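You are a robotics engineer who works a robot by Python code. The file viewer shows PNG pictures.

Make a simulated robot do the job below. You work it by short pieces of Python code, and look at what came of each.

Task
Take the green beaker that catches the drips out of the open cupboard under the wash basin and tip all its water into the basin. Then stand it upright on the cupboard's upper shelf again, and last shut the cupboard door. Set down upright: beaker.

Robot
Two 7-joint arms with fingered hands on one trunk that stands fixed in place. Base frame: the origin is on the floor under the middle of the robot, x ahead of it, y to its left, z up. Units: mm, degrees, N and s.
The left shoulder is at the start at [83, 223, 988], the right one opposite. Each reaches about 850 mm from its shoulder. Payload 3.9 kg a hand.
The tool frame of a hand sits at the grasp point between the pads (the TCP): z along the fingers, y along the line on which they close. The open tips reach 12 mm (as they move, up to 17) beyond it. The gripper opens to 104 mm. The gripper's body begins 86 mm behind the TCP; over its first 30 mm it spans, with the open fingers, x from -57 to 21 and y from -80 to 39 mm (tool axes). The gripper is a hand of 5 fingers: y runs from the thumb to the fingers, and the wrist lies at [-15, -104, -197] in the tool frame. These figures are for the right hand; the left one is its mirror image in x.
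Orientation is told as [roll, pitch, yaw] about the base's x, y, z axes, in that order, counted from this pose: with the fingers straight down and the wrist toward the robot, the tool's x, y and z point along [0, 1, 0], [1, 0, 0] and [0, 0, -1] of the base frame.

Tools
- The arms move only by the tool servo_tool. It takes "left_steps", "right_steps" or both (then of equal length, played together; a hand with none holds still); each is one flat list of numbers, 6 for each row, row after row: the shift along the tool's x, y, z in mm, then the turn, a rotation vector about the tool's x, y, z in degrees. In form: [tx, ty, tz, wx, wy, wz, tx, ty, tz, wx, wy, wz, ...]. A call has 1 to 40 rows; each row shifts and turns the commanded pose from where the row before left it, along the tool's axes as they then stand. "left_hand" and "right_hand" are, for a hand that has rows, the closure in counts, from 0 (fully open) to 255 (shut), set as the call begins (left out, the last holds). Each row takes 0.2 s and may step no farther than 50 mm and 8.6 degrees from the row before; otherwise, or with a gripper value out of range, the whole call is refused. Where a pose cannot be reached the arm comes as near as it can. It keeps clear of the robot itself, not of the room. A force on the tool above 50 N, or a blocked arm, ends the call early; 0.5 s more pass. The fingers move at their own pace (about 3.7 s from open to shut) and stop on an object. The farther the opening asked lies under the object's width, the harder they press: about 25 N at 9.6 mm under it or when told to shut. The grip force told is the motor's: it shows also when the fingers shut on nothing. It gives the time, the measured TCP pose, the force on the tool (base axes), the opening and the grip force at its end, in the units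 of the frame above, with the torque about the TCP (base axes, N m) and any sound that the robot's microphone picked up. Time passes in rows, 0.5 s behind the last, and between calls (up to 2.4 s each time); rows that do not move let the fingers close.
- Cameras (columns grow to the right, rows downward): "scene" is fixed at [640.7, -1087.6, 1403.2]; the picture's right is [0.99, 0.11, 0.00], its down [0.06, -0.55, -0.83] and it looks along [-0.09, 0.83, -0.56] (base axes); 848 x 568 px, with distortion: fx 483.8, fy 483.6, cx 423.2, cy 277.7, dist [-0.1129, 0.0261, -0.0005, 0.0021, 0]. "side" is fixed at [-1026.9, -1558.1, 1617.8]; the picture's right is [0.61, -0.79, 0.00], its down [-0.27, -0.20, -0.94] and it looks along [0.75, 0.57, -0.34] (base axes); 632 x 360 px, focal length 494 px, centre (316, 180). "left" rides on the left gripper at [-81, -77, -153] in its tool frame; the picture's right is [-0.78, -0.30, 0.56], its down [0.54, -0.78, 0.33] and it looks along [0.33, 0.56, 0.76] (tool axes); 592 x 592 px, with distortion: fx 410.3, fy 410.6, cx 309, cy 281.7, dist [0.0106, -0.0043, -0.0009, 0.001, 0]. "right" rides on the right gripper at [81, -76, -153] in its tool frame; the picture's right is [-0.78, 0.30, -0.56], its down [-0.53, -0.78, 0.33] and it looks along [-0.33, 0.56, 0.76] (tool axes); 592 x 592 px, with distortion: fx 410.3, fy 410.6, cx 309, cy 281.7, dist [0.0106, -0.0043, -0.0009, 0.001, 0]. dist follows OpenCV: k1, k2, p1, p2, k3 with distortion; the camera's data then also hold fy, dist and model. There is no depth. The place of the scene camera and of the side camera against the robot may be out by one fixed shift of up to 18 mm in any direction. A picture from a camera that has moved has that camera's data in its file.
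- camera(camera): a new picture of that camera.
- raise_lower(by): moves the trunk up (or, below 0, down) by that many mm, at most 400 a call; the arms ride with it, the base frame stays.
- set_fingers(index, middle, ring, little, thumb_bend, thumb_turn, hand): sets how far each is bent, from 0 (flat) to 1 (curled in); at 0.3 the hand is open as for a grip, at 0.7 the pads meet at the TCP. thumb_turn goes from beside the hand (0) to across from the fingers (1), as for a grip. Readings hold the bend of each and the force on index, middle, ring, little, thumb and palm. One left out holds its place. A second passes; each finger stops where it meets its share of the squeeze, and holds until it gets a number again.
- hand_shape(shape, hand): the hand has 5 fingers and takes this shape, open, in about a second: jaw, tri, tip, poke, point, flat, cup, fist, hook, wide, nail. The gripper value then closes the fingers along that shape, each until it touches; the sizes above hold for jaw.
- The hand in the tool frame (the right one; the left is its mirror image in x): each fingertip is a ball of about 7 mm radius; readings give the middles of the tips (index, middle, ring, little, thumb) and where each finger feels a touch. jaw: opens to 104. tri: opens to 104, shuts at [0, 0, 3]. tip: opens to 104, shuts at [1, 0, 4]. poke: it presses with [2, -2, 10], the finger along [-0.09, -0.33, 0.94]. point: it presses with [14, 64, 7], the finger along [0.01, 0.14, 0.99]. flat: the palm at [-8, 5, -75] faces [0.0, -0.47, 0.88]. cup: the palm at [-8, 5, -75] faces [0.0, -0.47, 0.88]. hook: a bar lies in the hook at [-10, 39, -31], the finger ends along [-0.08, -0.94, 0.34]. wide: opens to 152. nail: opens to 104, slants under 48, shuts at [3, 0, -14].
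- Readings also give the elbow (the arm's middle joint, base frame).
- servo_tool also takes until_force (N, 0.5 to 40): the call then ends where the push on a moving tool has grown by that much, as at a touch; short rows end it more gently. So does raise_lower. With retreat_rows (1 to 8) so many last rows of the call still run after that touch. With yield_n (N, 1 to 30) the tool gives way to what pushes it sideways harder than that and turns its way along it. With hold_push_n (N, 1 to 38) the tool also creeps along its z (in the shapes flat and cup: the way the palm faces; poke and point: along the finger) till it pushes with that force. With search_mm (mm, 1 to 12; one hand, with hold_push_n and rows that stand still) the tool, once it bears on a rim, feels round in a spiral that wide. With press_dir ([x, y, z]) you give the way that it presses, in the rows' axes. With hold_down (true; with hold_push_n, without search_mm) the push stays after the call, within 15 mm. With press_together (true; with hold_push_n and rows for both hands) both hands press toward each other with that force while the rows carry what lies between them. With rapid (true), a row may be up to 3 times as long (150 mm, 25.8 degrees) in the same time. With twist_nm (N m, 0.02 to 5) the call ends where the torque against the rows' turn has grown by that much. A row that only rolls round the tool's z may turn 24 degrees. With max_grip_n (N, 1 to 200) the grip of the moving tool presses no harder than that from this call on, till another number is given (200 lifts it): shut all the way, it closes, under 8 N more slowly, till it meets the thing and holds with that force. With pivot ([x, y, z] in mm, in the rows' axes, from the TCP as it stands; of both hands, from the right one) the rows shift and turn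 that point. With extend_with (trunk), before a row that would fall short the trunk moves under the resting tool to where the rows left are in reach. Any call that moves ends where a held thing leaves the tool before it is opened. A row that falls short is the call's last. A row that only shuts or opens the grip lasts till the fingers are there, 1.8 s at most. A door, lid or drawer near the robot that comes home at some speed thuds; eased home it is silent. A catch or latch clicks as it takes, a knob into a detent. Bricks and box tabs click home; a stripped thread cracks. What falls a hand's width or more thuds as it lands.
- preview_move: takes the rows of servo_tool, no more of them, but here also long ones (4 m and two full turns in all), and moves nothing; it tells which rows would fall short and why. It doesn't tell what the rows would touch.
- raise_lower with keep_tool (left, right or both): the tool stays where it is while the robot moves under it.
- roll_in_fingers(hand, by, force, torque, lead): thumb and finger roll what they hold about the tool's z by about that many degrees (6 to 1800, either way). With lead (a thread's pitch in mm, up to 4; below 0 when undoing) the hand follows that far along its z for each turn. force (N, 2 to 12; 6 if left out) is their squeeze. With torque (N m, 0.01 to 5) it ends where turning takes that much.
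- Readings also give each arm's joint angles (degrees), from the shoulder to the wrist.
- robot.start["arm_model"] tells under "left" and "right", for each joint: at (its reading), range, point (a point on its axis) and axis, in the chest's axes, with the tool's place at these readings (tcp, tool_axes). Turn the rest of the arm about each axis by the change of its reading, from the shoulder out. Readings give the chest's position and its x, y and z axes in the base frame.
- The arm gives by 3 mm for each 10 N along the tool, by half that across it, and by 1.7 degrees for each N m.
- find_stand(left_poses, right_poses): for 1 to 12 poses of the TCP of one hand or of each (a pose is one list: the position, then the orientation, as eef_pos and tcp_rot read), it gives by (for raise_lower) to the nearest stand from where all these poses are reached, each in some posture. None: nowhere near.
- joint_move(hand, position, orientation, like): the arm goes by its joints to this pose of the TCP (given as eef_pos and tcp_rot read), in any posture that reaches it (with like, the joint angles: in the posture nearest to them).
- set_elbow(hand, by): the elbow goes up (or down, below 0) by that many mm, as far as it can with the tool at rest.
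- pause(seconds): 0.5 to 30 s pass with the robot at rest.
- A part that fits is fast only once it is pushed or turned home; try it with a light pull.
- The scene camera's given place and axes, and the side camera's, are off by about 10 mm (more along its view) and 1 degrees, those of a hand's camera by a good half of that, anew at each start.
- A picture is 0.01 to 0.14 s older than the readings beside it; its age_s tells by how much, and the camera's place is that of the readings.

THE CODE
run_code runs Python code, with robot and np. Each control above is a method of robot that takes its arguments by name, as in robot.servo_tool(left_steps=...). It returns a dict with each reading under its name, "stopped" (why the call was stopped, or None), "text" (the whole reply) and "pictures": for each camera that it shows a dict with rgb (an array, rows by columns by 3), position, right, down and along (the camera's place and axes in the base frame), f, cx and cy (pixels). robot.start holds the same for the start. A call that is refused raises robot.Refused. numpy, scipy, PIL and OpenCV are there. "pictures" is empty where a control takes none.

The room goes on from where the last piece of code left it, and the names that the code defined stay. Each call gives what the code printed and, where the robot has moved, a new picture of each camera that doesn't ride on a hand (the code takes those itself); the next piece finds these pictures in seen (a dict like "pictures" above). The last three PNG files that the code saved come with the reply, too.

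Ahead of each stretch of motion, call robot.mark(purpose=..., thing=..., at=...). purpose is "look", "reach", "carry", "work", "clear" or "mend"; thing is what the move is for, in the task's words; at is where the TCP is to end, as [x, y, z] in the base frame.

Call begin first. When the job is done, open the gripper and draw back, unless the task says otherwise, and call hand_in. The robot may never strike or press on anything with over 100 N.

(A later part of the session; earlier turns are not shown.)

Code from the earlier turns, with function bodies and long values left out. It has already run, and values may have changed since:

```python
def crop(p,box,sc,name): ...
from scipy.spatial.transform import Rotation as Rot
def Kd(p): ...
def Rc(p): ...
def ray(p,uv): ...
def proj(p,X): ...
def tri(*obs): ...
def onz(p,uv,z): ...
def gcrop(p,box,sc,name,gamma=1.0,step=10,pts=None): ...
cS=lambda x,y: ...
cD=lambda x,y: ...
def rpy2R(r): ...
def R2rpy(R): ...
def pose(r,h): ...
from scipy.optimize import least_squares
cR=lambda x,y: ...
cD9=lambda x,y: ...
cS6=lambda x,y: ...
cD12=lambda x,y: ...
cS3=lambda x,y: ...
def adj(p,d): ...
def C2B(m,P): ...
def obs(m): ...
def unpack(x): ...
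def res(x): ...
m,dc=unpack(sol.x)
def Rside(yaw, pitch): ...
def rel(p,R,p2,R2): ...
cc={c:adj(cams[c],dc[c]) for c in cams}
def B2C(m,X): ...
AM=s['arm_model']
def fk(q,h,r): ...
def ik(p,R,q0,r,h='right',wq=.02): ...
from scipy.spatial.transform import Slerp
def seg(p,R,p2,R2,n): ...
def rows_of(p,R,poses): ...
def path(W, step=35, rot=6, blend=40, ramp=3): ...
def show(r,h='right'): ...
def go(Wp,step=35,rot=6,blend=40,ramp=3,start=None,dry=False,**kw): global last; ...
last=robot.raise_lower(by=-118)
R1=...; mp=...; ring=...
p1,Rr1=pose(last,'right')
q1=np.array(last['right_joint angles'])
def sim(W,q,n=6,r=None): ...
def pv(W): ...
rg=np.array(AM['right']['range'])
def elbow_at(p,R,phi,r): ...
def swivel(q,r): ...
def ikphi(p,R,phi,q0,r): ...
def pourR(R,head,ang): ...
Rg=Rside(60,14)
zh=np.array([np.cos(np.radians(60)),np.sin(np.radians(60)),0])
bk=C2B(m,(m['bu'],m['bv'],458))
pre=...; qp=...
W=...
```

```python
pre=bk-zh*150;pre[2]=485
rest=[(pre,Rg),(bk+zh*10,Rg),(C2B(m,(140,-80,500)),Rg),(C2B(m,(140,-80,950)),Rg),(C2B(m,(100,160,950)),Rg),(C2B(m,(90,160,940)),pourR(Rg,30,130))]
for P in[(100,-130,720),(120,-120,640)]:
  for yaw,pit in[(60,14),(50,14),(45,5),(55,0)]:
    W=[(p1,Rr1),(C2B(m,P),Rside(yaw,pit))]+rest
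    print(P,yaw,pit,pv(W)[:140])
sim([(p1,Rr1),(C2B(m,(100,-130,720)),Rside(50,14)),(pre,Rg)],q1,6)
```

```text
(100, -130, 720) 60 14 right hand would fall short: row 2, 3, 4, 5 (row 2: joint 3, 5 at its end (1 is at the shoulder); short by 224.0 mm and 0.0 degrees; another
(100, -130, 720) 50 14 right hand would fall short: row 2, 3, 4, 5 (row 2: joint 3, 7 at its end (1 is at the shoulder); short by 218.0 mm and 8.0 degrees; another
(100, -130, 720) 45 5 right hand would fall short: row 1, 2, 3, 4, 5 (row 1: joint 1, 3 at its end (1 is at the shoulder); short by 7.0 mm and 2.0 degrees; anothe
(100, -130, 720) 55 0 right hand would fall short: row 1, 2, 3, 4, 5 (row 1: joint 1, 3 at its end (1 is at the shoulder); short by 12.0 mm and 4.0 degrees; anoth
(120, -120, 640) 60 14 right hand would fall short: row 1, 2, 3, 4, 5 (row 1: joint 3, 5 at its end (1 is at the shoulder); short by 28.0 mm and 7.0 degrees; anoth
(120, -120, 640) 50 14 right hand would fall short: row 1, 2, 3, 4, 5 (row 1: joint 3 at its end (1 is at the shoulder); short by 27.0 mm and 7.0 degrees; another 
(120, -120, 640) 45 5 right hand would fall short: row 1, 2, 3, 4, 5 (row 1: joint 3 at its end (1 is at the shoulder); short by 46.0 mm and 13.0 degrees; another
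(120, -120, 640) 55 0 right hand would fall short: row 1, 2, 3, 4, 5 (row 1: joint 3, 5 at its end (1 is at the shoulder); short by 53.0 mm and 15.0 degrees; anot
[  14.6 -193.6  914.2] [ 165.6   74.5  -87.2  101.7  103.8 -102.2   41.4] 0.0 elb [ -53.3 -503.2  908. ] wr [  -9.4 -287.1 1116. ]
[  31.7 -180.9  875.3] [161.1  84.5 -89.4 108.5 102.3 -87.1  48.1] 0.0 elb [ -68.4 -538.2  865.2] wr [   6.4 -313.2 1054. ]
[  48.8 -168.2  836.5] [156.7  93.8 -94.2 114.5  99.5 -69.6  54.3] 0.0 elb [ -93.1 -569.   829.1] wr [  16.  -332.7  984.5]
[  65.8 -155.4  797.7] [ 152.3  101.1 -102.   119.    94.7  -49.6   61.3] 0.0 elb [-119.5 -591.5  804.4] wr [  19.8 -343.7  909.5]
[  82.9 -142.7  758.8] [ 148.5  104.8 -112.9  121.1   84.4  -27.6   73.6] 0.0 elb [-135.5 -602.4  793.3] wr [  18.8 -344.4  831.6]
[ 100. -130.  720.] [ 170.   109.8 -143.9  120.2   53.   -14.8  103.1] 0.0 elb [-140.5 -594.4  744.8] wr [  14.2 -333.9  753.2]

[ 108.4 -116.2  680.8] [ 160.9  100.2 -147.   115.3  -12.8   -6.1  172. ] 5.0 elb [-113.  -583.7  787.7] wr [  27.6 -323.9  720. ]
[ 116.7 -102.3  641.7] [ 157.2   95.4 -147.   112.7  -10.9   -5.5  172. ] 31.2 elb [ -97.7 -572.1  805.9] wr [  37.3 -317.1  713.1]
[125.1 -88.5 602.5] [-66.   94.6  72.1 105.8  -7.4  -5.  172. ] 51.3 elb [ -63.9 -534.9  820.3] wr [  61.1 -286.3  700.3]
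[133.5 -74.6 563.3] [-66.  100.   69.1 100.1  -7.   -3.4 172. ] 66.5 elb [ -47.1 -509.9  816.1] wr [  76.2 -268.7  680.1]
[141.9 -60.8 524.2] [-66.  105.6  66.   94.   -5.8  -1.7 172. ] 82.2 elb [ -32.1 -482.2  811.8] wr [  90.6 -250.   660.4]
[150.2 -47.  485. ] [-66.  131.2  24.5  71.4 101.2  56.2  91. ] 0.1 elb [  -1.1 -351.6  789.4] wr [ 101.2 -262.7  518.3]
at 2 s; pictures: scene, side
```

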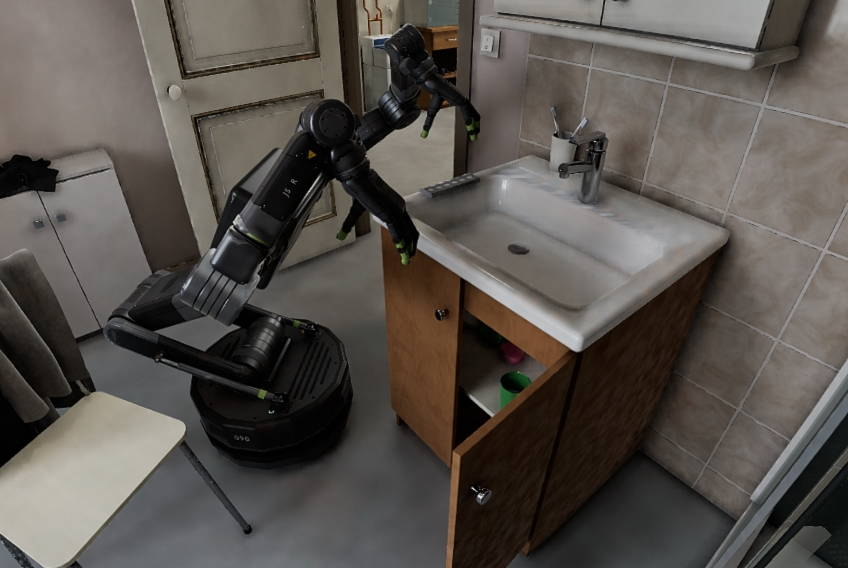

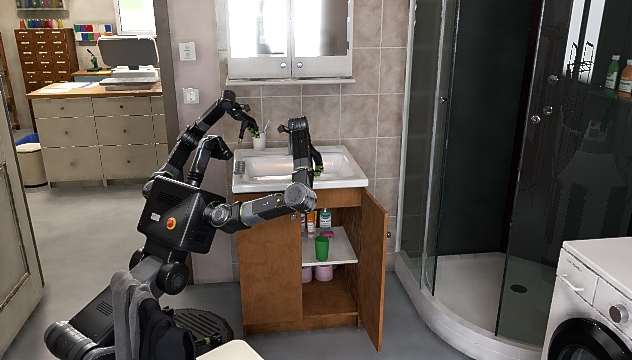

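```python
handpts=np.array([[6,66,10],[-45,66,-10],[0,-66,10],[20,40,-70],[-55,40,-70],[110,-76,-153],[81,-50,-130],[81,-105,-153]])
def clear(q,r):
    p,R,pts=fk(q,'right',r)
    H=B2C(m,p+handpts@R.T);w=B2C(m,pts[5])
    def box(P,lo,hi):
        P=np.atleast_2d(P);return np.linalg.norm(np.maximum(0,np.maximum(np.array(lo)-P,P-np.array(hi))),axis=1).min()
    bs=[((-315,-28,0),(315,600,850)),((312,-300,90),(360,0,800))]
    return min(min(box(H,*b),box(w,*b)-65) for b in bs)
out=[]
for u in(110,150):
 for v in(-100,-140,-180):
  for z in(520,600,680):
   for phi in(-25,-40):
    P=C2B(m,(u,v,z));qp,e=ikphi(P,Rg,phi,np.array([25,50,12,90,95,-35,20.]),last)
    if e>1 or (qp<rg[:,0]).any() or (qp>rg[:,1]).any():continue
    c=min(clear(q1+(qp-q1)*t,last) for t in np.linspace(0,1,21))
    out.append((round(c),u,v,z,phi,qp))
out.sort(key=lambda x:-x[0])
for o in out[:22]:print(o)
```

```text
(0, 110, -100, 520, -25, array([ 22.6,  48.1,  -0.6,  89.1, 129.9, -22.2,  -4.1]))
(0, 110, -100, 520, -40, array([ 23.7,  38.1,   9.7,  89.1, 109. , -31.7,   7.7]))
(0, 110, -100, 600, -25, array([ 19.8,  53.6,   7. , 100.1, 108.9, -21.9,  24.9]))
(0, 110, -100, 600, -40, array([ 22.9,  42.7,  14.8, 100.1,  95. , -33.6,  30.2]))
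(0, 110, -100, 680, -25, array([ 19.5,  59.6,  14.3, 107.5,  95.2, -25.4,  47.9]))
(0, 110, -100, 680, -40, array([ 25.1,  48.5,  19.1, 107.5,  86.6, -38. ,  48.3]))
(0, 110, -140, 520, -25, array([ 16.2,  47. ,   8. ,  89.2, 130.7, -28. ,  -6. ]))
(0, 110, -140, 520, -40, array([ 19.1,  37.1,  17.1,  89.2, 111.5, -37.3,   4.4]))
(0, 110, -140, 600, -25, array([ 12.2,  52.1,  16.5, 100.2, 115.8, -26.9,  17.4]))
(0, 110, -140, 600, -40, array([ 17.6,  41.7,  22.7, 100.2, 100.8, -38.3,  24.4]))
(0, 110, -140, 680, -25, array([ 10. ,  58. ,  25.3, 107.5, 105.1, -29.1,  38. ]))
(0, 110, -140, 680, -40, array([ 18.6,  47.6,  27.9, 107.5,  93.9, -41.4,  41.5]))
(0, 110, -180, 520, -25, array([ 11. ,  45.6,  15.8,  88.3, 131.5, -34.1,  -7.7]))
(0, 110, -180, 520, -40, array([ 15.5,  36.2,  24. ,  88.3, 113.7, -43.2,   1.6]))
(0, 110, -180, 600, -25, array([  6. ,  50.3,  24.9,  99.3, 121. , -32.5,  11.8]))
(0, 110, -180, 600, -40, array([ 13.3,  40.5,  30. ,  99.3, 105.7, -43.4,  19.4]))
(0, 110, -180, 680, -25, array([  2.4,  56. ,  34.7, 106.6, 113.3, -33.5,  29.7]))
(0, 110, -180, 680, -40, array([ 13.1,  46.5,  35.9, 106.6, 100.5, -45.4,  35.4]))
(0, 150, -100, 520, -25, array([ 30.9,  49.7,  -5.2,  79.5, 135.6, -26.5,  -8.6]))
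(0, 150, -100, 520, -40, array([ 31.1,  40.4,   6.6,  79.5, 114.6, -34.6,   2.6]))
(0, 150, -100, 600, -25, array([ 28.2,  55.3,   1.8,  90.7, 118.3, -25. ,  16.2]))
(0, 150, -100, 600, -40, array([ 30.1,  45.1,  11.3,  90.7, 101.7, -35.4,  23.8]))
at 2 s; pictures: none, as the robot has not moved
```

```python
def simq(W,q,n=15):
    for a,b in zip(W,W[1:]):
        for p,R in seg(*a,*b,n): q,e=ik(p,R,q,last)
    return q,e
tg=[]
for back,z in[(150,485),(190,510)]:
  for phi in(-40,-50):
    P=bk-zh*back;P[2]=z
    tg.append((back,z,phi,ikphi(P,Rg,phi,np.array([31,28,12,81,105,-35,0.]),last)[0]))
for P in[(60,-150,780),(80,-140,720),(100,-130,680)]:
  for f in(.4,.6,.8):
    Rm=Slerp([0,1],Rot.from_matrix([Rr1,Rg]))(f).as_matrix()
    qm,e=simq([(p1,Rr1),(C2B(m,P),Rm)],q1)
    print(P,f,qm,round(e,1),[round(min(clear(qm+(t_[3]-qm)*t,last) for t in np.linspace(0,.75,16))) for t_ in tg])
Rm=Slerp([0,1],Rot.from_matrix([Rr1,Rg]))(.6).as_matrix();qm,e=simq([(p1,Rr1),(C2B(m,(80,-140,720)),Rm)],q1)
for t in np.linspace(0,1,11):
    q=qm+(tg[2][3]-qm)*t;p,R,pts=fk(q,'right',last)
    print(round(t,1),B2C(m,p),'finger',B2C(m,p+R@[0,70,10]),'thumb',B2C(m,p+R@[0,-65,10]),'wr',B2C(m,pts[5]),'elb',B2C(m,pts[3]))
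```

```text
(60, -150, 780) 0.4 [149.7  88.9 -97.6 110.2 100.4 -66.8  43.2] 0.0 [0, 0, 0, 0]
(60, -150, 780) 0.6 [ 149.6   97.1 -101.7  114.   103.7  -52.8   47.9] 0.0 [0, 0, 0, 0]
(60, -150, 780) 0.8 [ 150.5  104.5 -108.3  118.2  105.7  -37.5   52.6] 0.0 [0, 0, 0, 0]
(80, -140, 720) 0.4 [ 143.4   88.6 -103.   108.5   98.2  -56.2   39.6] 0.0 [0, 0, 0, 0]
(80, -140, 720) 0.6 [ 143.6   95.7 -108.2  111.1  104.   -41.5   41.8] 0.0 [0, 0, 0, 0]
(80, -140, 720) 0.8 [ 146.2  101.6 -117.3  113.9  111.4  -26.1   41.3] 0.0 [0, 0, 0, 0]
(100, -130, 680) 0.4 [ 138.3   86.  -105.9  104.3   98.4  -48.7   36.2] 0.0 [0, 0, 0, 0]
(100, -130, 680) 0.6 [ 138.4   92.1 -111.7  106.2  107.7  -33.6   35.4] 0.0 [0, 0, 0, 0]
(100, -130, 680) 0.8 [ 144.2   96.6 -124.4  108.1  125.3  -18.4   25.7] 0.0 [0, 0, 0, 0]
0.0 [  80. -140.  720.] finger [137.6 -99.6 712.7] thumb [  19.8 -165.7  713.1] wr [  62.8 -321.8  849.3] elb [-100.2 -575.6  820.1]
0.1 [  90.2 -115.8  729.7] finger [145.4 -71.7 725.6] thumb [  32.5 -145.5  719.2] wr [  75.9 -296.4  860.9] elb [ -79.9 -554.9  833. ]
0.2 [ 93.8 -84.  734.7] finger [145.7 -36.  733.5] thumb [  38.9 -117.7  721.3] wr [  87.  -266.8  863.5] elb [ -60.2 -530.1  834.3]
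0.3 [ 92.8 -49.8 734.5] finger [141.2   1.7 736. ] thumb [ 40.6 -86.7 718.9] wr [  96.5 -237.3  856.5] elb [ -43.3 -504.2  823.8]
0.4 [ 90.2 -18.  729.1] finger [135.9  35.8 733.2] thumb [ 39.9 -56.6 711.7] wr [ 105.3 -211.8  839.8] elb [ -31.6 -479.6  802.3]
0.5 [ 89.8   7.1 718.1] finger [134.3  61.7 724.6] thumb [ 39.9 -31.5 699.7] wr [ 114.  -193.9  813.3] elb [ -27.1 -458.9  771.8]
0.6 [ 94.9  22.1 700.1] finger [140.2  75.8 708.4] thumb [ 43.6 -14.6 681.6] wr [ 122.6 -186.2  776.9] elb [ -31.1 -443.9  734.6]
0.7 [107.1  23.7 672.6] finger [155.6  74.5 681.4] thumb [ 52.7  -9.1 655.5] wr [ 130.1 -191.2  730.4] elb [ -44.8 -436.   693.9]
0.8 [125.5   8.7 632.5] finger [179.   54.4 639.9] thumb [ 67.  -18.  618.6] wr [ 133.7 -210.9  674.3] elb [ -68.6 -435.7  653.1]
0.9 [145.8 -26.6 578.1] finger [205.2  11.6 581.7] thumb [ 83.3 -45.  569.2] wr [ 129.2 -247.3  610.5] elb [-102.2 -443.   615.7]
1.0 [160.8 -85.5 510. ] finger [225.8 -57.6 507.6] thumb [ 95.6 -93.4 507.6] wr [ 111.8 -301.3  543.1] elb [-144.7 -457.1  585.2]
at 2 s; pictures: none, as the robot has not moved
```

```python
out=[]
for u in(0,50,100):
 for v in(-90,-130,-170):
  for z in(820,860,900):
   for phi in(-50,-62):
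    for yaw,pit in[(55,14),(50,35)]:
     Rm=Rside(yaw,pit)
     P=C2B(m,(u,v,z));qp,e=ikphi(P,Rm,phi,np.array([60,60,5,105,85,-55,70.]),last)
     if e>1 or (qp<rg[:,0]).any() or (qp>rg[:,1]).any():continue
     ts=np.linspace(0,1,21)
     c=min(clear(q1+(qp-q1)*t,last) for t in ts)
     T=np.array([fk(q1+(qp-q1)*t,'right',last)[0] for t in ts])
     L=np.linalg.norm(np.diff(T,axis=0),axis=1).sum()+np.linalg.norm(P-pre)
     out.append((round(c),round(L),u,v,z,phi,yaw,pit,qp))
out.sort(key=lambda x:-x[0])
for o in out[:25]:print(o)
print(np.linalg.norm(p1-pre))
```

```text
(75, 607, 0, -170, 900, -62, 50, 35, array([  65.4,   64. ,   27.6,  132.2,   77.2, -100.5,   92.8]))
(75, 645, 100, -170, 900, -62, 50, 35, array([ 69. ,  61.6,  20.7, 113.7,  70.5, -93.9,  75.9]))
(72, 598, 0, -170, 900, -50, 50, 35, array([ 50.2,  73.1,  36.2, 132.2,  81.3, -89.4,  94.9]))
(72, 621, 50, -170, 900, -62, 50, 35, array([ 66. ,  62.4,  25. , 123.4,  73.2, -97.4,  83.9]))
(70, 640, 100, -130, 900, -62, 50, 35, array([ 77.4,  57. ,  11. , 113.5,  64.5, -94.8,  78.3]))
(69, 634, 100, -170, 900, -50, 50, 35, array([ 60.4,  70.6,  21.5, 113.7,  76.4, -83.9,  78.8]))
(68, 611, 50, -170, 900, -50, 50, 35, array([ 54.1,  71.5,  29.6, 123.4,  78.3, -86.8,  86.6]))
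(65, 604, 0, -130, 900, -62, 50, 35, array([  78.2,   57.5,   12.9,  132. ,   69.2, -104.3,   95.3]))
(65, 617, 50, -130, 900, -62, 50, 35, array([ 76.3,  57.1,  13. , 123.2,  66.3, -99.5,  86.3]))
(64, 584, 0, -130, 900, -50, 50, 35, array([ 73.4,  67.9,  11.5, 132. ,  73.8, -93.5,  98.9]))
(63, 648, 100, -90, 900, -62, 50, 35, array([ 83.6,  51.8,   3.3, 112.3,  58.5, -95.5,  80. ]))
(62, 623, 100, -130, 900, -50, 50, 35, array([ 74.3,  66.5,   6.5, 113.5,  70.5, -85.2,  82.3]))
(60, 627, 50, -90, 900, -62, 50, 35, array([  83.3,   51.1,    4.2,  122. ,   59.3, -101.1,   87.7]))
(60, 599, 50, -130, 900, -50, 50, 35, array([ 71.9,  67.1,  10.5, 123.2,  71.6, -89.3,  90.3]))
(57, 618, 0, -90, 900, -62, 50, 35, array([  85.7,   50. ,    3.2,  130.6,   61. , -107.4,   96. ]))
(56, 628, 100, -90, 900, -50, 50, 35, array([ 83.8,  61.4,  -4.1, 112.3,  64.7, -86.4,  84.9]))
(55, 725, 100, -170, 900, -62, 55, 14, array([ 47.6,  56.4,  37.2, 114.5,  80.7, -72.6,  75.2]))
(52, 606, 50, -90, 900, -50, 50, 35, array([ 83. ,  61.2,  -2. , 122. ,  65.1, -91.5,  92.8]))
(51, 597, 0, -90, 900, -50, 50, 35, array([ 85.6,  60.5,  -2.6, 130.6,  66.3, -97.3, 101.1]))
(50, 708, 0, -170, 900, -62, 55, 14, array([ 37.4,  55.4,  49.2, 134.6,  81.2, -76.2,  90.6]))
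(50, 714, 50, -170, 900, -62, 55, 14, array([ 42. ,  55.6,  43.3, 124.9,  80.5, -74.5,  82.8]))
(48, 648, 100, -170, 860, -62, 50, 35, array([ 58.3,  57.5,  27.8, 117.4,  68.1, -91.6,  73.5]))
(47, 622, 0, -170, 860, -62, 50, 35, array([ 53.2,  58.6,  35.6, 136.6,  73.6, -98.7,  89.7]))
(47, 715, 100, -130, 900, -62, 55, 14, array([ 55.9,  54. ,  27. , 115. ,  74.1, -72.3,  78.8]))
(46, 715, 100, -170, 900, -50, 55, 14, array([ 35.3,  64. ,  40.8, 114.5,  86.1, -62.3,  76.5]))
517.4462290137726
at 2 s; pictures: none, as the robot has not moved
```

```python
Pm=C2B(m,(60,-165,895));Rm=Rside(50,38)
qm,e=ikphi(Pm,Rm,-55,np.array([60,60,5,105,85,-55,70.]),last);print(qm,e,Pm,R2rpy(Rm))
for t in np.linspace(0,1,11):
    q=q1+(qm-q1)*t;p,R,pts=fk(q,'right',last)
    print(round(t,1),B2C(m,p),'finger',B2C(m,p+R@[0,70,10]),'thumb',B2C(m,p+R@[0,-65,10]),'wr',B2C(m,pts[5]),'elb',pts[3],round(clear(q,last)))
sim([(Pm,Rm),(pre,Rg),(bk+zh*10,Rg)],qm,6)
```

```text
[ 65.8  66.8  20.5 121.3  74.1 -93.8  83.3] 2.985561538873401e-13 [ 544.8 -376.4  895. ] [ 52.   0. -40.]
0.0 [  -6.6 -207.1  955.5] finger [  39.6 -160.1  929.8] thumb [ -52.5 -253.9  960.6] wr [ -35.9 -257.9 1171.4] elb [ 251.5 -510.5  953.4] 154
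0.1 [  -5.6 -182.5  942.7] finger [  41.7 -134.9  920.2] thumb [ -52.7 -228.3  944.7] wr [ -35.2 -247.8 1154.6] elb [ 268.3 -511.3  934.9] 127
0.2 [  -4.5 -161.8  931. ] finger [  44.1 -114.2  911.7] thumb [ -53.2 -206.   930.1] wr [ -33.4 -243.4 1137.4] elb [ 281.4 -512.4  913.8] 105
0.3 [  -2.6 -145.4  920.8] finger [ 47.7 -98.5 904.5] thumb [ -53.3 -187.1  917.2] wr [ -30.7 -244.  1119.7] elb [ 290.5 -513.8  890.9] 89
0.4 [   0.8 -133.5  912.4] finger [ 53.4 -88.3 898.8] thumb [ -52.5 -171.7  906.6] wr [ -27.3 -249.2 1101.8] elb [ 295.2 -515.4  866.8] 77
0.5 [   6.2 -126.4  905.6] finger [ 61.5 -83.8 894.4] thumb [ -49.9 -160.   898.3] wr [ -24.  -258.2 1083.9] elb [ 295.5 -517.2  842.5] 71
0.6 [  13.8 -124.2  900.5] finger [ 72.1 -85.3 891.1] thumb [ -45.1 -152.2  892.4] wr [ -21.2 -270.5 1066.1] elb [ 291.5 -519.1  818.6] 70
0.7 [  23.6 -127.1  896.9] finger [ 85.  -93.  888.9] thumb [ -38.  -148.6  888.6] wr [ -19.7 -285.5 1048.8] elb [ 283.2 -521.1  796. ] 75
0.8 [  35.1 -135.   894.7] finger [  99.5 -106.7  887.5] thumb [ -28.6 -149.2  886.8] wr [ -20.1 -302.4 1032.4] elb [ 271.1 -523.1  775.4] 86
0.9 [  47.6 -147.8  894. ] finger [ 114.6 -126.1  887.4] thumb [ -17.5 -154.2  886.9] wr [ -23.  -320.4 1017.6] elb [ 255.5 -525.1  757.5] 104
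1.0 [  60. -165.  895.] finger [ 129.  -150.6  888.8] thumb [  -5.5 -163.2  888.8] wr [ -28.6 -338.7 1004.6] elb [ 237.  -527.   742.7] 127
[  75.  -145.3  826.7] [ 51.5  53.8  28.1 123.8  65.9 -87.9  76.2] 0.0 elb [ -75.1 -467.6  664.4] wr [  -7.1 -328.7  925.1]
[  90.1 -125.7  758.3] [ 42.2  43.   29.1 121.9  61.1 -78.   67.2] 0.0 elb [-116.  -453.2  607.2] wr [  14.5 -317.6  844.8]
[ 105.1 -106.   690. ] [ 36.9  34.4  27.2 115.6  60.4 -67.   56.2] 0.0 elb [-155.  -438.7  570.1] wr [  36.1 -305.5  763.9]
[120.2 -86.3 621.7] [ 35.1  27.9  24.6 105.3  64.8 -57.1  42.4] 0.0 elb [-181.9 -420.4  548.3] wr [  57.8 -292.4  682.5]
[135.2 -66.6 553.3] [ 37.   22.6  22.7  90.9  74.1 -50.8  24.2] 0.0 elb [-193.5 -393.1  536.3] wr [  79.5 -278.1  600.5]
[150.2 -47.  485. ] [ 43.1  17.9  23.8  71.4  85.5 -50.8   1.7] 0.0 elb [-188.  -352.1  534. ] wr [ 101.2 -262.7  518.1]

[143.2 -21.2 480.5] [ 44.4  15.8  21.9  70.9  83.6 -48.5   1.8] 0.0 elb [-191.1 -337.9  532.3] wr [  94.1 -237.   513.6]
[136.1   4.5 476. ] [ 45.9  13.6  20.1  70.   81.8 -46.3   1.6] 0.0 elb [-193.8 -323.1  531.5] wr [  87.1 -211.3  509.1]
[129.   30.2 471.5] [ 47.4  11.5  18.5  68.6  80.3 -44.1   1.2] 0.0 elb [-196.1 -307.7  531.6] wr [  80.  -185.6  504.6]
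[122.   55.9 467. ] [ 49.2   9.3  17.   66.7  78.9 -41.9   0.4] 0.0 elb [-198.  -291.8  532.8] wr [  73.  -159.9  500.1]
[114.9  81.6 462.5] [ 51.1   7.2  15.7  64.2  77.9 -39.8  -0.9] 0.0 elb [-199.3 -275.4  535.3] wr [  65.9 -134.2  495.6]
[107.8 107.3 458. ] [ 53.2   5.1  14.7  61.2  77.4 -37.6  -2.7] 0.0 elb [-200.1 -258.5  539. ] wr [  58.8 -108.4  491.1]
at 2 s; pictures: none, as the robot has not moved
```

```python
F=lambda a:[float(x) for x in a]
robot.mark(purpose='reach',thing='green beaker',at=F(bk+zh*10))
last=robot.joint_move(hand='right',position=F(Pm),orientation=F(R2rpy(Rm)),like=F(qm));show(last)
t=pv([pose(last,'right')]+rest);print(t)
if last['stopped'] is None and 'every row' in t:
    go([(pre,Rg)],step=42,rot=7)
    R2=robot.camera(camera='right')['pictures']['right']
    gcrop(adj(R2,dc['R']),(0,0,592,592),2,'a.png',.7,50,mp)
```

```text
t 6.2 stopped None | cup frame [  61.2 -163.9  894.4]
  right_eef_pos [546.4, -376.5, 894.4]
  right_tcp_rot [52.0, -0.1, -40.0]
  right_force [0.0, 0.0, 0.1]
  right_torque [0.02, -0.03, 0.0]
  right_gripper_width 103.4
  right_grip_force 0.0
  right_shape jaw
  right_bend [0.3, 0.3, 0.3, 0.3, 0.3, 0.97]
  right_finger forces [0.0, 0.0, 0.1, 0.0, 0.0, 0.0]
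  right_fingertips [[5.8, 57.8, 2.7], [-10.9, 59.2, 4.3], [-27.9, 58.9, -0.5], [-42.8, 56.7, -18.9], [0.0, -58.1, 1.6]]
  right_joint angles [78.7, 109.5, -21.3, 121.6, 96.2, -48.9, 87.5]
  right_elbow [85.1, -533.9, 910.0]
  trunk travel left (down, up) [-3.0, 388.0]
  chest position [119.5, -0.5, 849.1]
  chest axes [[0.862, 0.0009, -0.5069], [0.0, 1.0, 0.0017], [0.5069, -0.0015, 0.862]]
right hand would fall short: row 2 (row 2: joint 1, 2 at its end (1 is at the shoulder); short by 61.0 mm and 0.0 degrees; another posture of the arm reaches the last pose; with extend_with the robot looks for a place from which the rows are in reach)
at 6 s; pictures: scene, side
```

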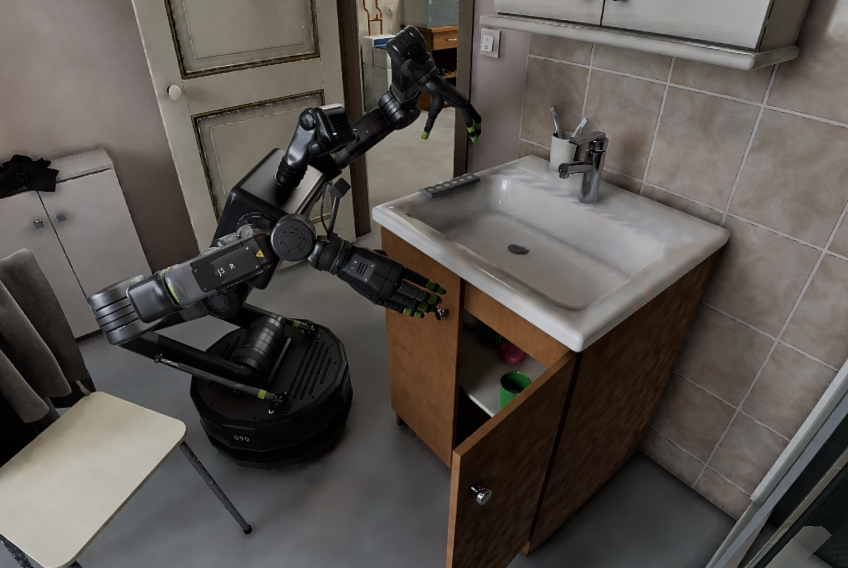

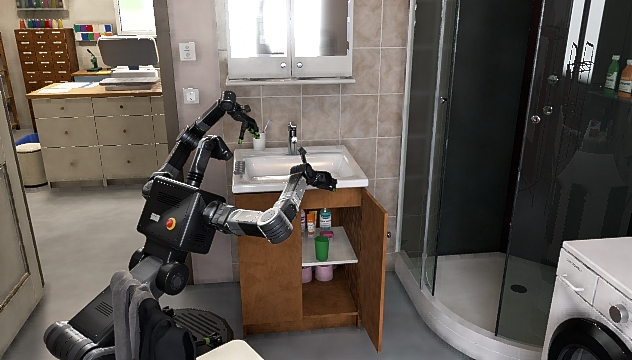

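```python
last=robot.set_elbow(hand='right',by=-170);show(last)
t=pv([pose(last,'right')]+rest);print(t)
if last['stopped'] is None and 'every row' in t and last['right_joint angles'][1]<85:
    go([(pre,Rg)],step=42,rot=7)
    R2=robot.camera(camera='right')['pictures']['right']
    gcrop(adj(R2,dc['R']),(0,0,592,592),2,'a.png',.7,50,mp)
```

```text
t 8.9 stopped None | cup frame [  61.2 -164.3  894.3]
  right_eef_pos [546.2, -376.8, 894.3]
  right_tcp_rot [52.1, 0.0, -40.1]
  right_force [0.7, 0.0, -0.2]
  right_torque [0.01, 0.0, 0.0]
  right_gripper_width 103.4
  right_grip_force 0.1
  right_shape jaw
  right_bend [0.3, 0.3, 0.3, 0.3, 0.3, 0.97]
  right_finger forces [0.1, 0.0, 0.0, 0.1, 0.0, 0.0]
  right_fingertips [[5.8, 57.8, 2.7], [-10.9, 59.2, 4.3], [-27.9, 58.9, -0.5], [-42.8, 56.7, -18.9], [0.0, -58.1, 1.6]]
  right_joint angles [154.2, 95.0, -82.9, 121.4, 86.5, -69.5, 87.9]
  right_elbow [144.3, -549.0, 824.4]
  right hand out of reach, approached as far as the arm can row 1
  trunk travel left (down, up) [-3.0, 388.0]
  chest position [119.0, -1.5, 846.7]
  chest axes [[0.8599, 0.0009, -0.5105], [0.0, 1.0, 0.0018], [0.5105, -0.0015, 0.8599]]
right hand would fall short: row 2 (row 2: joint 1, 2 at its end (1 is at the shoulder); short by 61.0 mm and 0.0 degrees; another posture of the arm reaches the last pose; with extend_with the robot looks for a place from which the rows are in reach)
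at 9 s; pictures: scene, side
```

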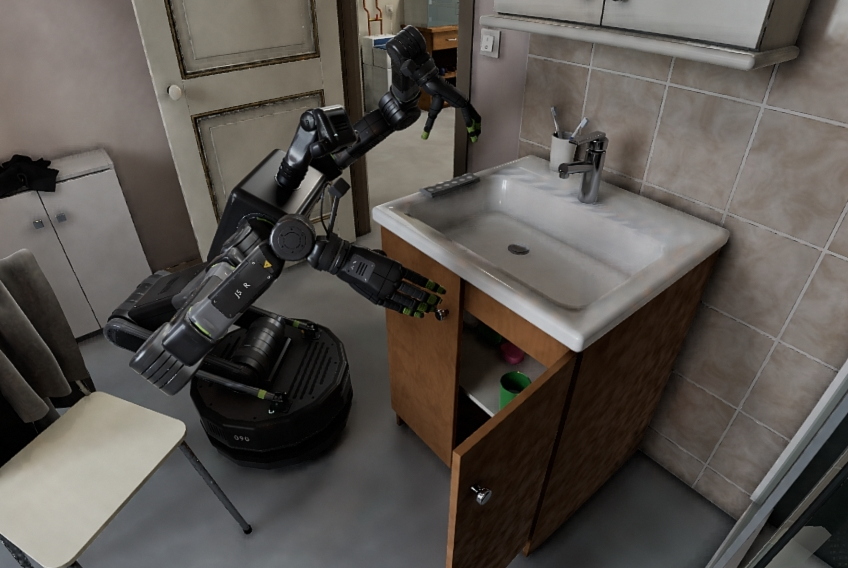

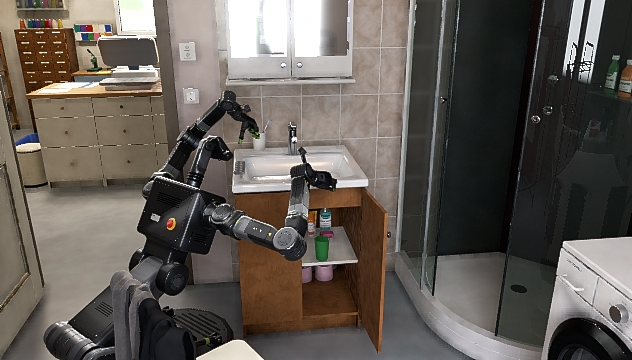

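```python
p2,Rr2=pose(last,'right');q2=np.array(last['right_joint angles'])
for P,yaw,pit in[((30,-110,820),30,30),((0,-110,800),35,25),((40,-110,780),25,25),((-20,-110,780),35,14),((30,-110,750),30,40),((60,-110,720),25,30)]:
    W=[(p2,Rr2),(C2B(m,P),Rside(yaw,pit))]
    qq,e=simq(W,q2)
    print(P,yaw,pit,qq,simq(W+rest[:2],q2),'\n   ',pv(W+rest)[:150])
```

```text
(30, -110, 820) 30 30 [144.8  88.7 -93.4 143.3  46.  -74.8 140.3] (array([ 57.6,  30.5, -33.5,  62.5, -36.5,  11. , 155.9]), np.float64(0.0004045153038658232)) 
    right hand would fall short: row 5, 6 (row 5: joint 7 at its end (1 is at the shoulder); short by 222.0 mm and 0.0 degrees; another posture of the arm
(0, -110, 800) 35 25 [ 170.    95.5 -122.5  144.    44.8  -62.9  135.9] (array([ 57.8,  30.8, -34.2,  62.5, -34.4,  10.8, 154.3]), np.float64(0.0004029052229728597)) 
    right hand would fall short: row 1, 2, 3, 4, 5 (row 1: joint 4 at its end (1 is at the shoulder); short by 32.0 mm and 5.0 degrees; another posture of
(40, -110, 780) 25 25 [ 151.    88.6 -113.7  144.    28.7  -72.2  153.7] (array([ 57.4,  30.3, -33. ,  62.5, -38.1,  11.2, 157. ]), np.float64(0.00040570418111708715)) 
    right hand would fall short: row 1, 5, 6 (row 1: joint 4 at its end (1 is at the shoulder); short by 22.0 mm and 5.0 degrees; another posture of the a
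(-20, -110, 780) 35 14 [ 170.   106.3 -136.9  144.    23.2  -44.2  143.3] (array([ 57. ,  29.7, -31.7,  62.5, -41.8,  11.6, 159.7]), np.float64(0.00040875269441330325)) 
    right hand would fall short: row 1, 2, 3, 4, 5 (row 1: joint 4 at its end (1 is at the shoulder); short by 65.0 mm and 12.0 degrees; another posture o
(30, -110, 750) 30 40 [139.   86.3 -98.9 143.2  41.5 -76.9 139.5] (array([ 57.5,  30.4, -33.4,  62.5, -37. ,  11.1, 156.2]), np.float64(0.0004048692187820481)) 
    right hand would fall short: row 5, 6 (row 5: joint 7 at its end (1 is at the shoulder); short by 222.0 mm and 0.0 degrees; another posture of the arm
(60, -110, 720) 25 30 [ 133.7   87.9 -109.   141.5   19.3  -69.8  156.3] (array([ 57.3,  30.2, -32.7,  62.5, -38.9,  11.3, 157.6]), np.float64(0.00040631899451314406)) 
    right hand would fall short: row 5, 6 (row 5: joint 7 at its end (1 is at the shoulder); short by 222.0 mm and 0.0 degrees; another posture of the arm
at 9 s; pictures: scene, side
```

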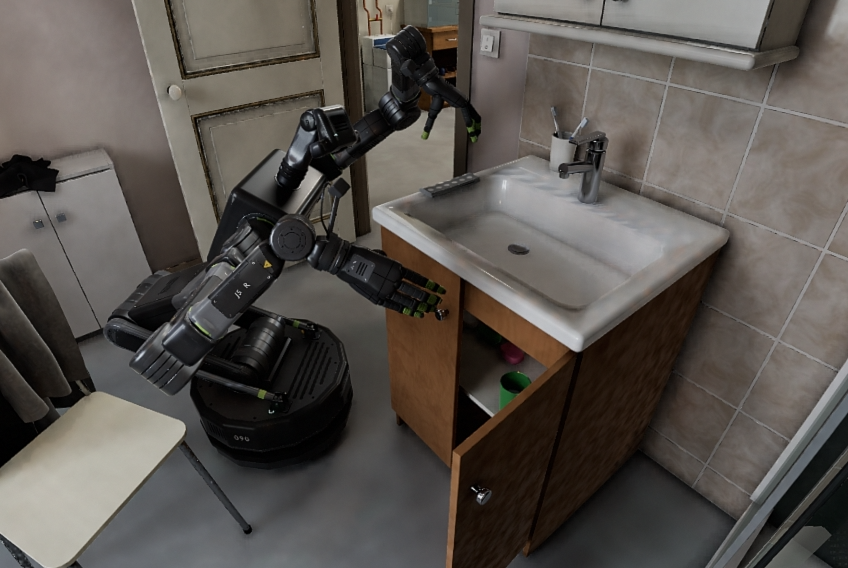

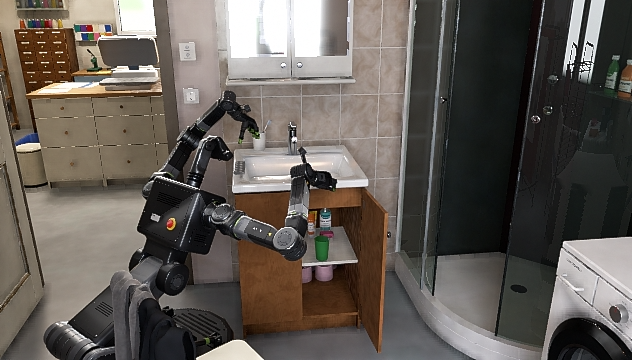

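```python
for A in[((50,-105,790),40,48),((70,-100,790),45,58)]:
  for Bq in[((100,-90,620),42,35),((110,-90,600),50,25),((110,-90,620),60,30),((110,-90,640),55,14)]:
    W=[(p2,Rr2)]+[(C2B(m,a[0]),Rside(a[1],a[2])) for a in(A,Bq)]
    print(A,Bq,simq(W[:2],q2)[0],simq(W,q2)[0],'\n   ',pv(W+rest)[:150])
```

```text
((50, -105, 790), 40, 48) ((100, -90, 620), 42, 35) [144.5  84.7 -92.6 131.8  61.2 -74.1 114.5] [ 120.8   86.1 -112.1  122.1    9.2  -36.5  151.4] 
    right hand would fall short: row 6, 7 (row 6: joint 7 at its end (1 is at the shoulder); short by 222.0 mm and 0.0 degrees; another posture of the arm
((50, -105, 790), 40, 48) ((110, -90, 600), 50, 25) [144.5  84.7 -92.6 131.8  61.2 -74.1 114.5] [ 42.6  83.7 -37.8 111.9 -17.8 -16.4 172. ] 
    right hand would fall short: row 6, 7 (row 6: joint 7 at its end (1 is at the shoulder); short by 222.0 mm and 0.0 degrees; another posture of the arm
((50, -105, 790), 40, 48) ((110, -90, 620), 60, 30) [144.5  84.7 -92.6 131.8  61.2 -74.1 114.5] [ 115.4   87.2 -107.5  107.9   29.    -3.7  125.5] 
    right hand would fall short: row 6, 7 (row 6: joint 7 at its end (1 is at the shoulder); short by 222.0 mm and 0.0 degrees; another posture of the arm
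((50, -105, 790), 40, 48) ((110, -90, 640), 55, 14) [144.5  84.7 -92.6 131.8  61.2 -74.1 114.5] [ 157.5   93.6 -147.   113.2  -10.1   -5.6  172. ] 
    right hand would fall short: row 2, 3, 4, 5, 6 (row 2: joint 7 at its end (1 is at the shoulder); short by 29.0 mm and 7.0 degrees; another posture of
((70, -100, 790), 45, 58) ((100, -90, 620), 42, 35) [145.3  79.2 -92.1 122.7  67.8 -77.7 100.5] [ 119.2   86.2 -110.4  122.1    9.3  -36.5  151.2] 
    right hand would fall short: row 6, 7 (row 6: joint 7 at its end (1 is at the shoulder); short by 222.0 mm and 0.0 degrees; another posture of the arm
((70, -100, 790), 45, 58) ((110, -90, 600), 50, 25) [145.3  79.2 -92.1 122.7  67.8 -77.7 100.5] [ 42.8  83.7 -38.  111.9 -17.8 -16.4 172. ] 
    right hand would fall short: row 6, 7 (row 6: joint 7 at its end (1 is at the shoulder); short by 220.0 mm and 0.0 degrees; another posture of the arm
((70, -100, 790), 45, 58) ((110, -90, 620), 60, 30) [145.3  79.2 -92.1 122.7  67.8 -77.7 100.5] [ 111.8   87.2 -103.7  107.9   31.7   -3.8  122.7] 
    right hand would fall short: row 6, 7 (row 6: joint 7 at its end (1 is at the shoulder); short by 222.0 mm and 0.0 degrees; another posture of the arm
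((70, -100, 790), 45, 58) ((110, -90, 640), 55, 14) [145.3  79.2 -92.1 122.7  67.8 -77.7 100.5] [ 157.5   93.6 -147.   113.2  -10.1   -5.6  172. ] 
    right hand would fall short: row 2, 3, 4, 5, 6 (row 2: joint 7 at its end (1 is at the shoulder); short by 27.0 mm and 7.0 degrees; another posture of
at 9 s; pictures: scene, side
```

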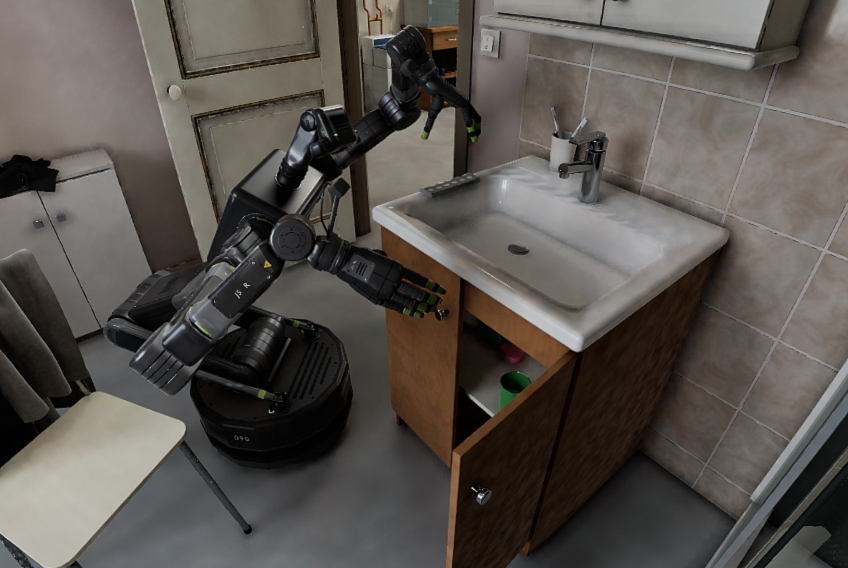

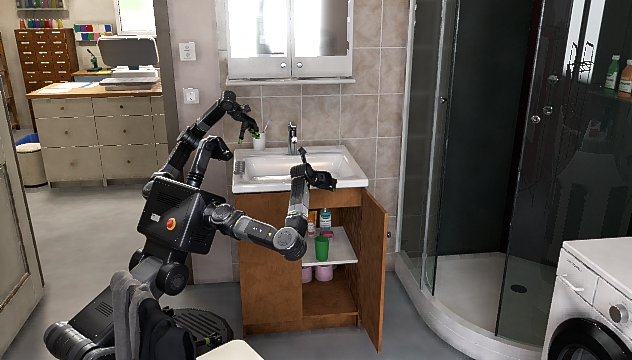

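```python
down=[(p2,Rr2),(C2B(m,(70,-110,760)),Rside(42,40)),(C2B(m,(110,-90,600)),Rside(50,25))]
def job(gy,pit,my,ty,oy,u=130):
    Rg_=Rside(gy,pit);z_=np.array([np.cos(np.radians(gy)),np.sin(np.radians(gy)),0]);pr=bk-z_*150;pr[2]=485
    return [(pr,Rg_),(bk+z_*10,Rg_),(C2B(m,(u,-75,510)),Rside((gy+my)/2,pit)),(C2B(m,(u,-85,720)),Rside(my,pit)),(C2B(m,(u,-85,950)),Rside(ty,pit)),(C2B(m,(100,160,950)),Rside(oy,pit)),(C2B(m,(90,160,940)),pourR(Rside(oy,pit),oy-33,130))]
for gy,pit in[(56,15),(54,22)]:
  for my in(35,42,48,52,56,62,70):
    print(gy,pit,my,pv(down+job(gy,pit,my,min(my,50),50))[:130])
```

```text
56 15 35 every row is in reach
56 15 42 every row is in reach
56 15 48 every row is in reach
56 15 52 every row is in reach
56 15 56 every row is in reach
56 15 62 right hand would fall short: row 7 (row 7: joint 7 at its end (1 is at the shoulder); short by 227.0 mm and 12.0 degrees; another 
56 15 70 right hand would fall short: row 7, 8 (row 7: joint 7 at its end (1 is at the shoulder); short by 224.0 mm and 19.0 degrees; anoth
54 22 35 every row is in reach
54 22 42 every row is in reach
54 22 48 every row is in reach
54 22 52 every row is in reach
54 22 56 every row is in reach
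54 22 62 right hand would fall short: row 6, 7, 8 (row 6: joint 3, 7 at its end (1 is at the shoulder); short by 31.0 mm and 1.0 degrees; a
54 22 70 right hand would fall short: row 6, 7, 8, 9 (row 6: joint 3, 7 at its end (1 is at the shoulder); short by 7.0 mm and 0.0 degrees;
at 9 s; pictures: scene, side
```

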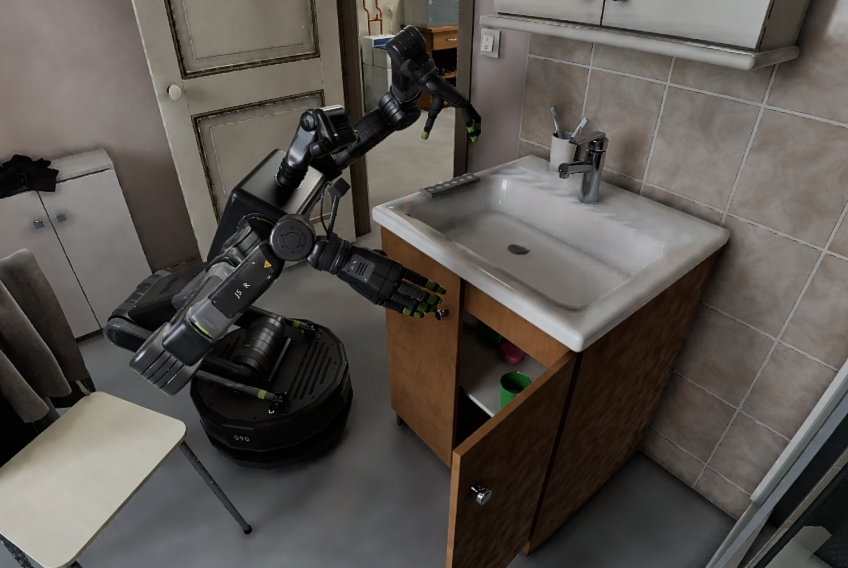

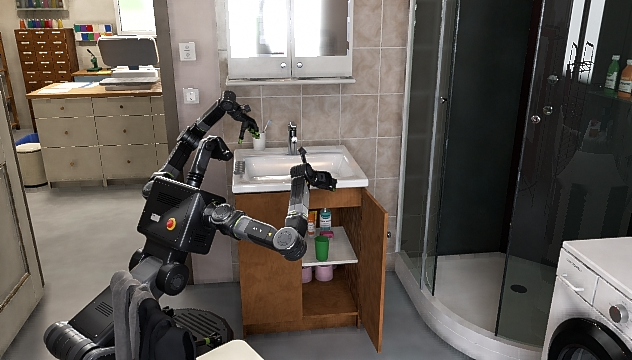

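```python
GY,PIT=56,15
J=job(GY,PIT,48,48,50)
r=go(down[1:]+J[:1],step=40,rot=6)
R2=robot.camera(camera='right')['pictures']['right']
gcrop(adj(R2,dc['R']),(0,0,592,592),2,'a.png',.7,50,mp)
print(pv([pose(last,'right')]+J[1:]))
```

```text
14 rows; every row is in reach
t 14.6 stopped None | cup frame [138.4 -50.9 485.7]
  right_eef_pos [681.1, -352.0, 485.7]
  right_tcp_rot [74.9, 0.0, -33.6]
  right_force [0.7, -0.4, -0.1]
  right_torque [-0.01, -0.03, 0.04]
  right_gripper_width 103.5
  right_grip_force 0.0
  right_shape jaw
  right_bend [0.3, 0.3, 0.3, 0.3, 0.3, 0.97]
  right_finger forces [0.0, 0.0, 0.1, 0.0, 0.1, 0.0]
  right_fingertips [[5.8, 57.8, 2.7], [-10.9, 59.2, 4.3], [-27.9, 58.9, -0.5], [-42.8, 56.7, -18.9], [0.0, -58.1, 1.6]]
  right_joint angles [37.9, 50.9, -22.9, 80.3, -17.8, 12.2, 148.0]
  right_elbow [198.2, -472.8, 621.2]
  right joints allow a turn about the tool's z of [30.0, -70.0]
  trunk travel left (down, up) [-3.0, 388.0]
  chest position [119.7, -1.2, 849.7]
  chest axes [[0.8622, 0.0007, -0.5066], [0.0, 1.0, 0.0015], [0.5066, -0.0013, 0.8622]]
every row is in reach
at 15 s; pictures: scene, side, a.png
```

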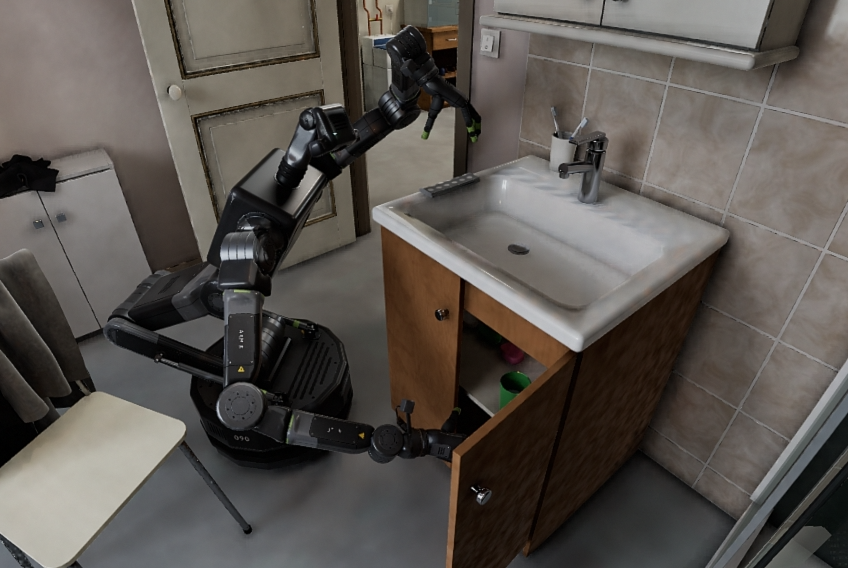

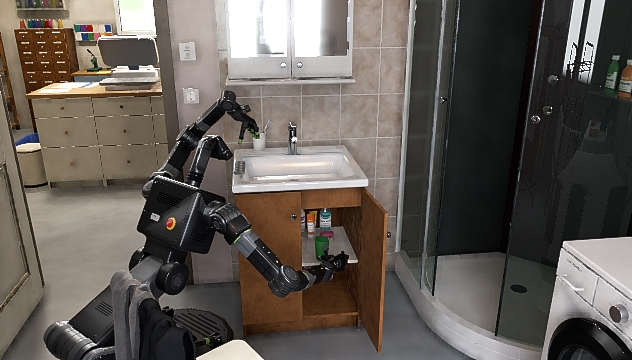

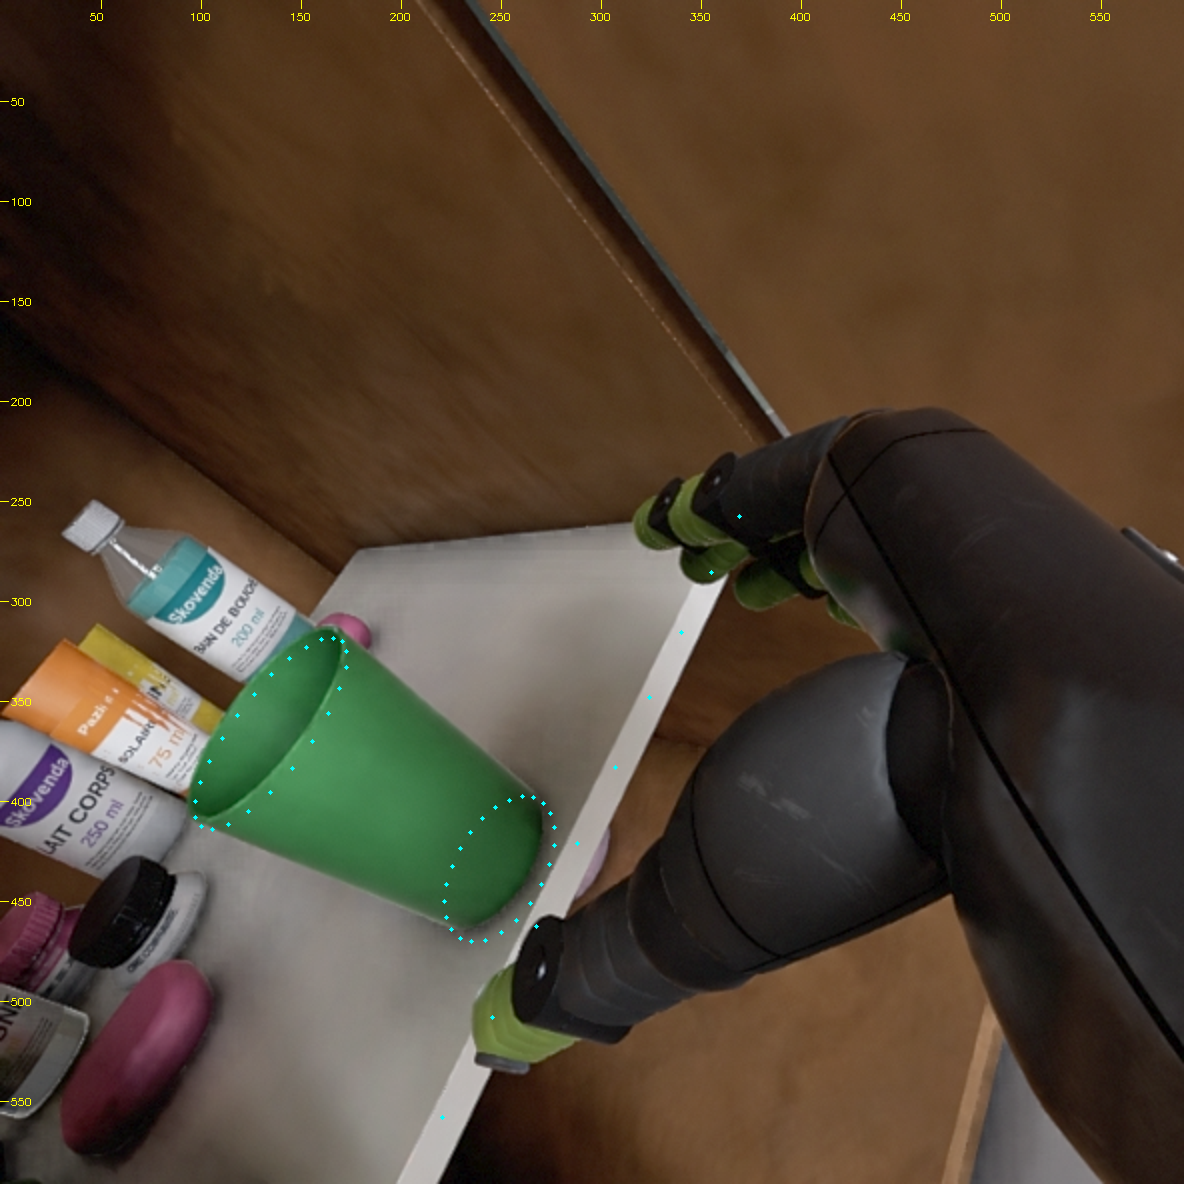

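```python
c2=lambda x,y:(x/2-.5,y/2-.5)
A1=adj(R1,dc['R']);A2=adj(R2,dc['R'])
rim=[(A2,c2(*a)) for a in[(189,800),(197,817),(240,795),(290,748),(325,697),(343,645),(332,626),(290,644),(245,685),(208,740)]]+[(A1,c2(*a)) for a in[(424,302),(414,326),(385,338),(350,328),(328,300),(415,275)]]+[(cc['S'],cS(*a)) for a in[(560,562),(620,524),(682,565),(590,604)]]
bot=[(A2,c2(*a)) for a in[(543,830),(535,865),(505,908),(470,927)]]+[(A1,c2(*a)) for a in[(352,378),(325,366),(377,367)]]
sh=[(A2,c2(*a)) for a in[(398,1180),(600,770),(690,590)]]+[(A1,c2(*a)) for a in[(270,398),(538,371)]]
def f(x):
    u,v,zt_,rt,zs,rb,sv=x
    return [np.linalg.norm(B2C(m,onz(c,uv,zt_))[:2]-[u,v])-rt for c,uv in rim]+[np.linalg.norm(B2C(m,onz(c,uv,zs+1))[:2]-[u,v])-rb for c,uv in bot]+[B2C(m,onz(c,uv,zs))[1]-sv for c,uv in sh]
so=least_squares(f,[110,98,500,36,390,28,60]);print(so.x,so.fun)
bu,bv,bzt,brt,zs,brb,sv=so.x
print('soap',B2C(m,onz(A2,c2(205,990),zs+12)),B2C(m,onz(A2,c2(80,1140),zs+12)),'jar',B2C(m,onz(A2,c2(205,890),zs)),'other soap',B2C(m,onz(A2,c2(365,640),zs+10)))
mp=np.vstack([ring(C2B(m,(bu,bv,bzt)),brt),ring(C2B(m,(bu,bv,zs)),brb)])
gcrop(A2,(50,270,330,520),4,'a.png',.7,50,mp)
```

```text
[111.2  96.5 504.4  36.5 394.3  28.8  58.8] [-2.3 -1.6 -3.5 -0.9  0.9  1.6  1.1 -0.5  1.1 -0.9 -0.8 -1.4 -0.6  1.9  2.8 -0.7  1.1  0.5  0.9  1.4  0.3  0.5 -0.4 -1.1  0.2  2.8 -2.3 -0.6  0.7
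  0.9 -1.1  0. ]
soap [  7.7 226.9 406.3] [-67.2 251.5 406.3] jar [ 33.2 323.3 394.3] other soap [197.9 311.8 404.3]
at 15 s; pictures: a.png
```

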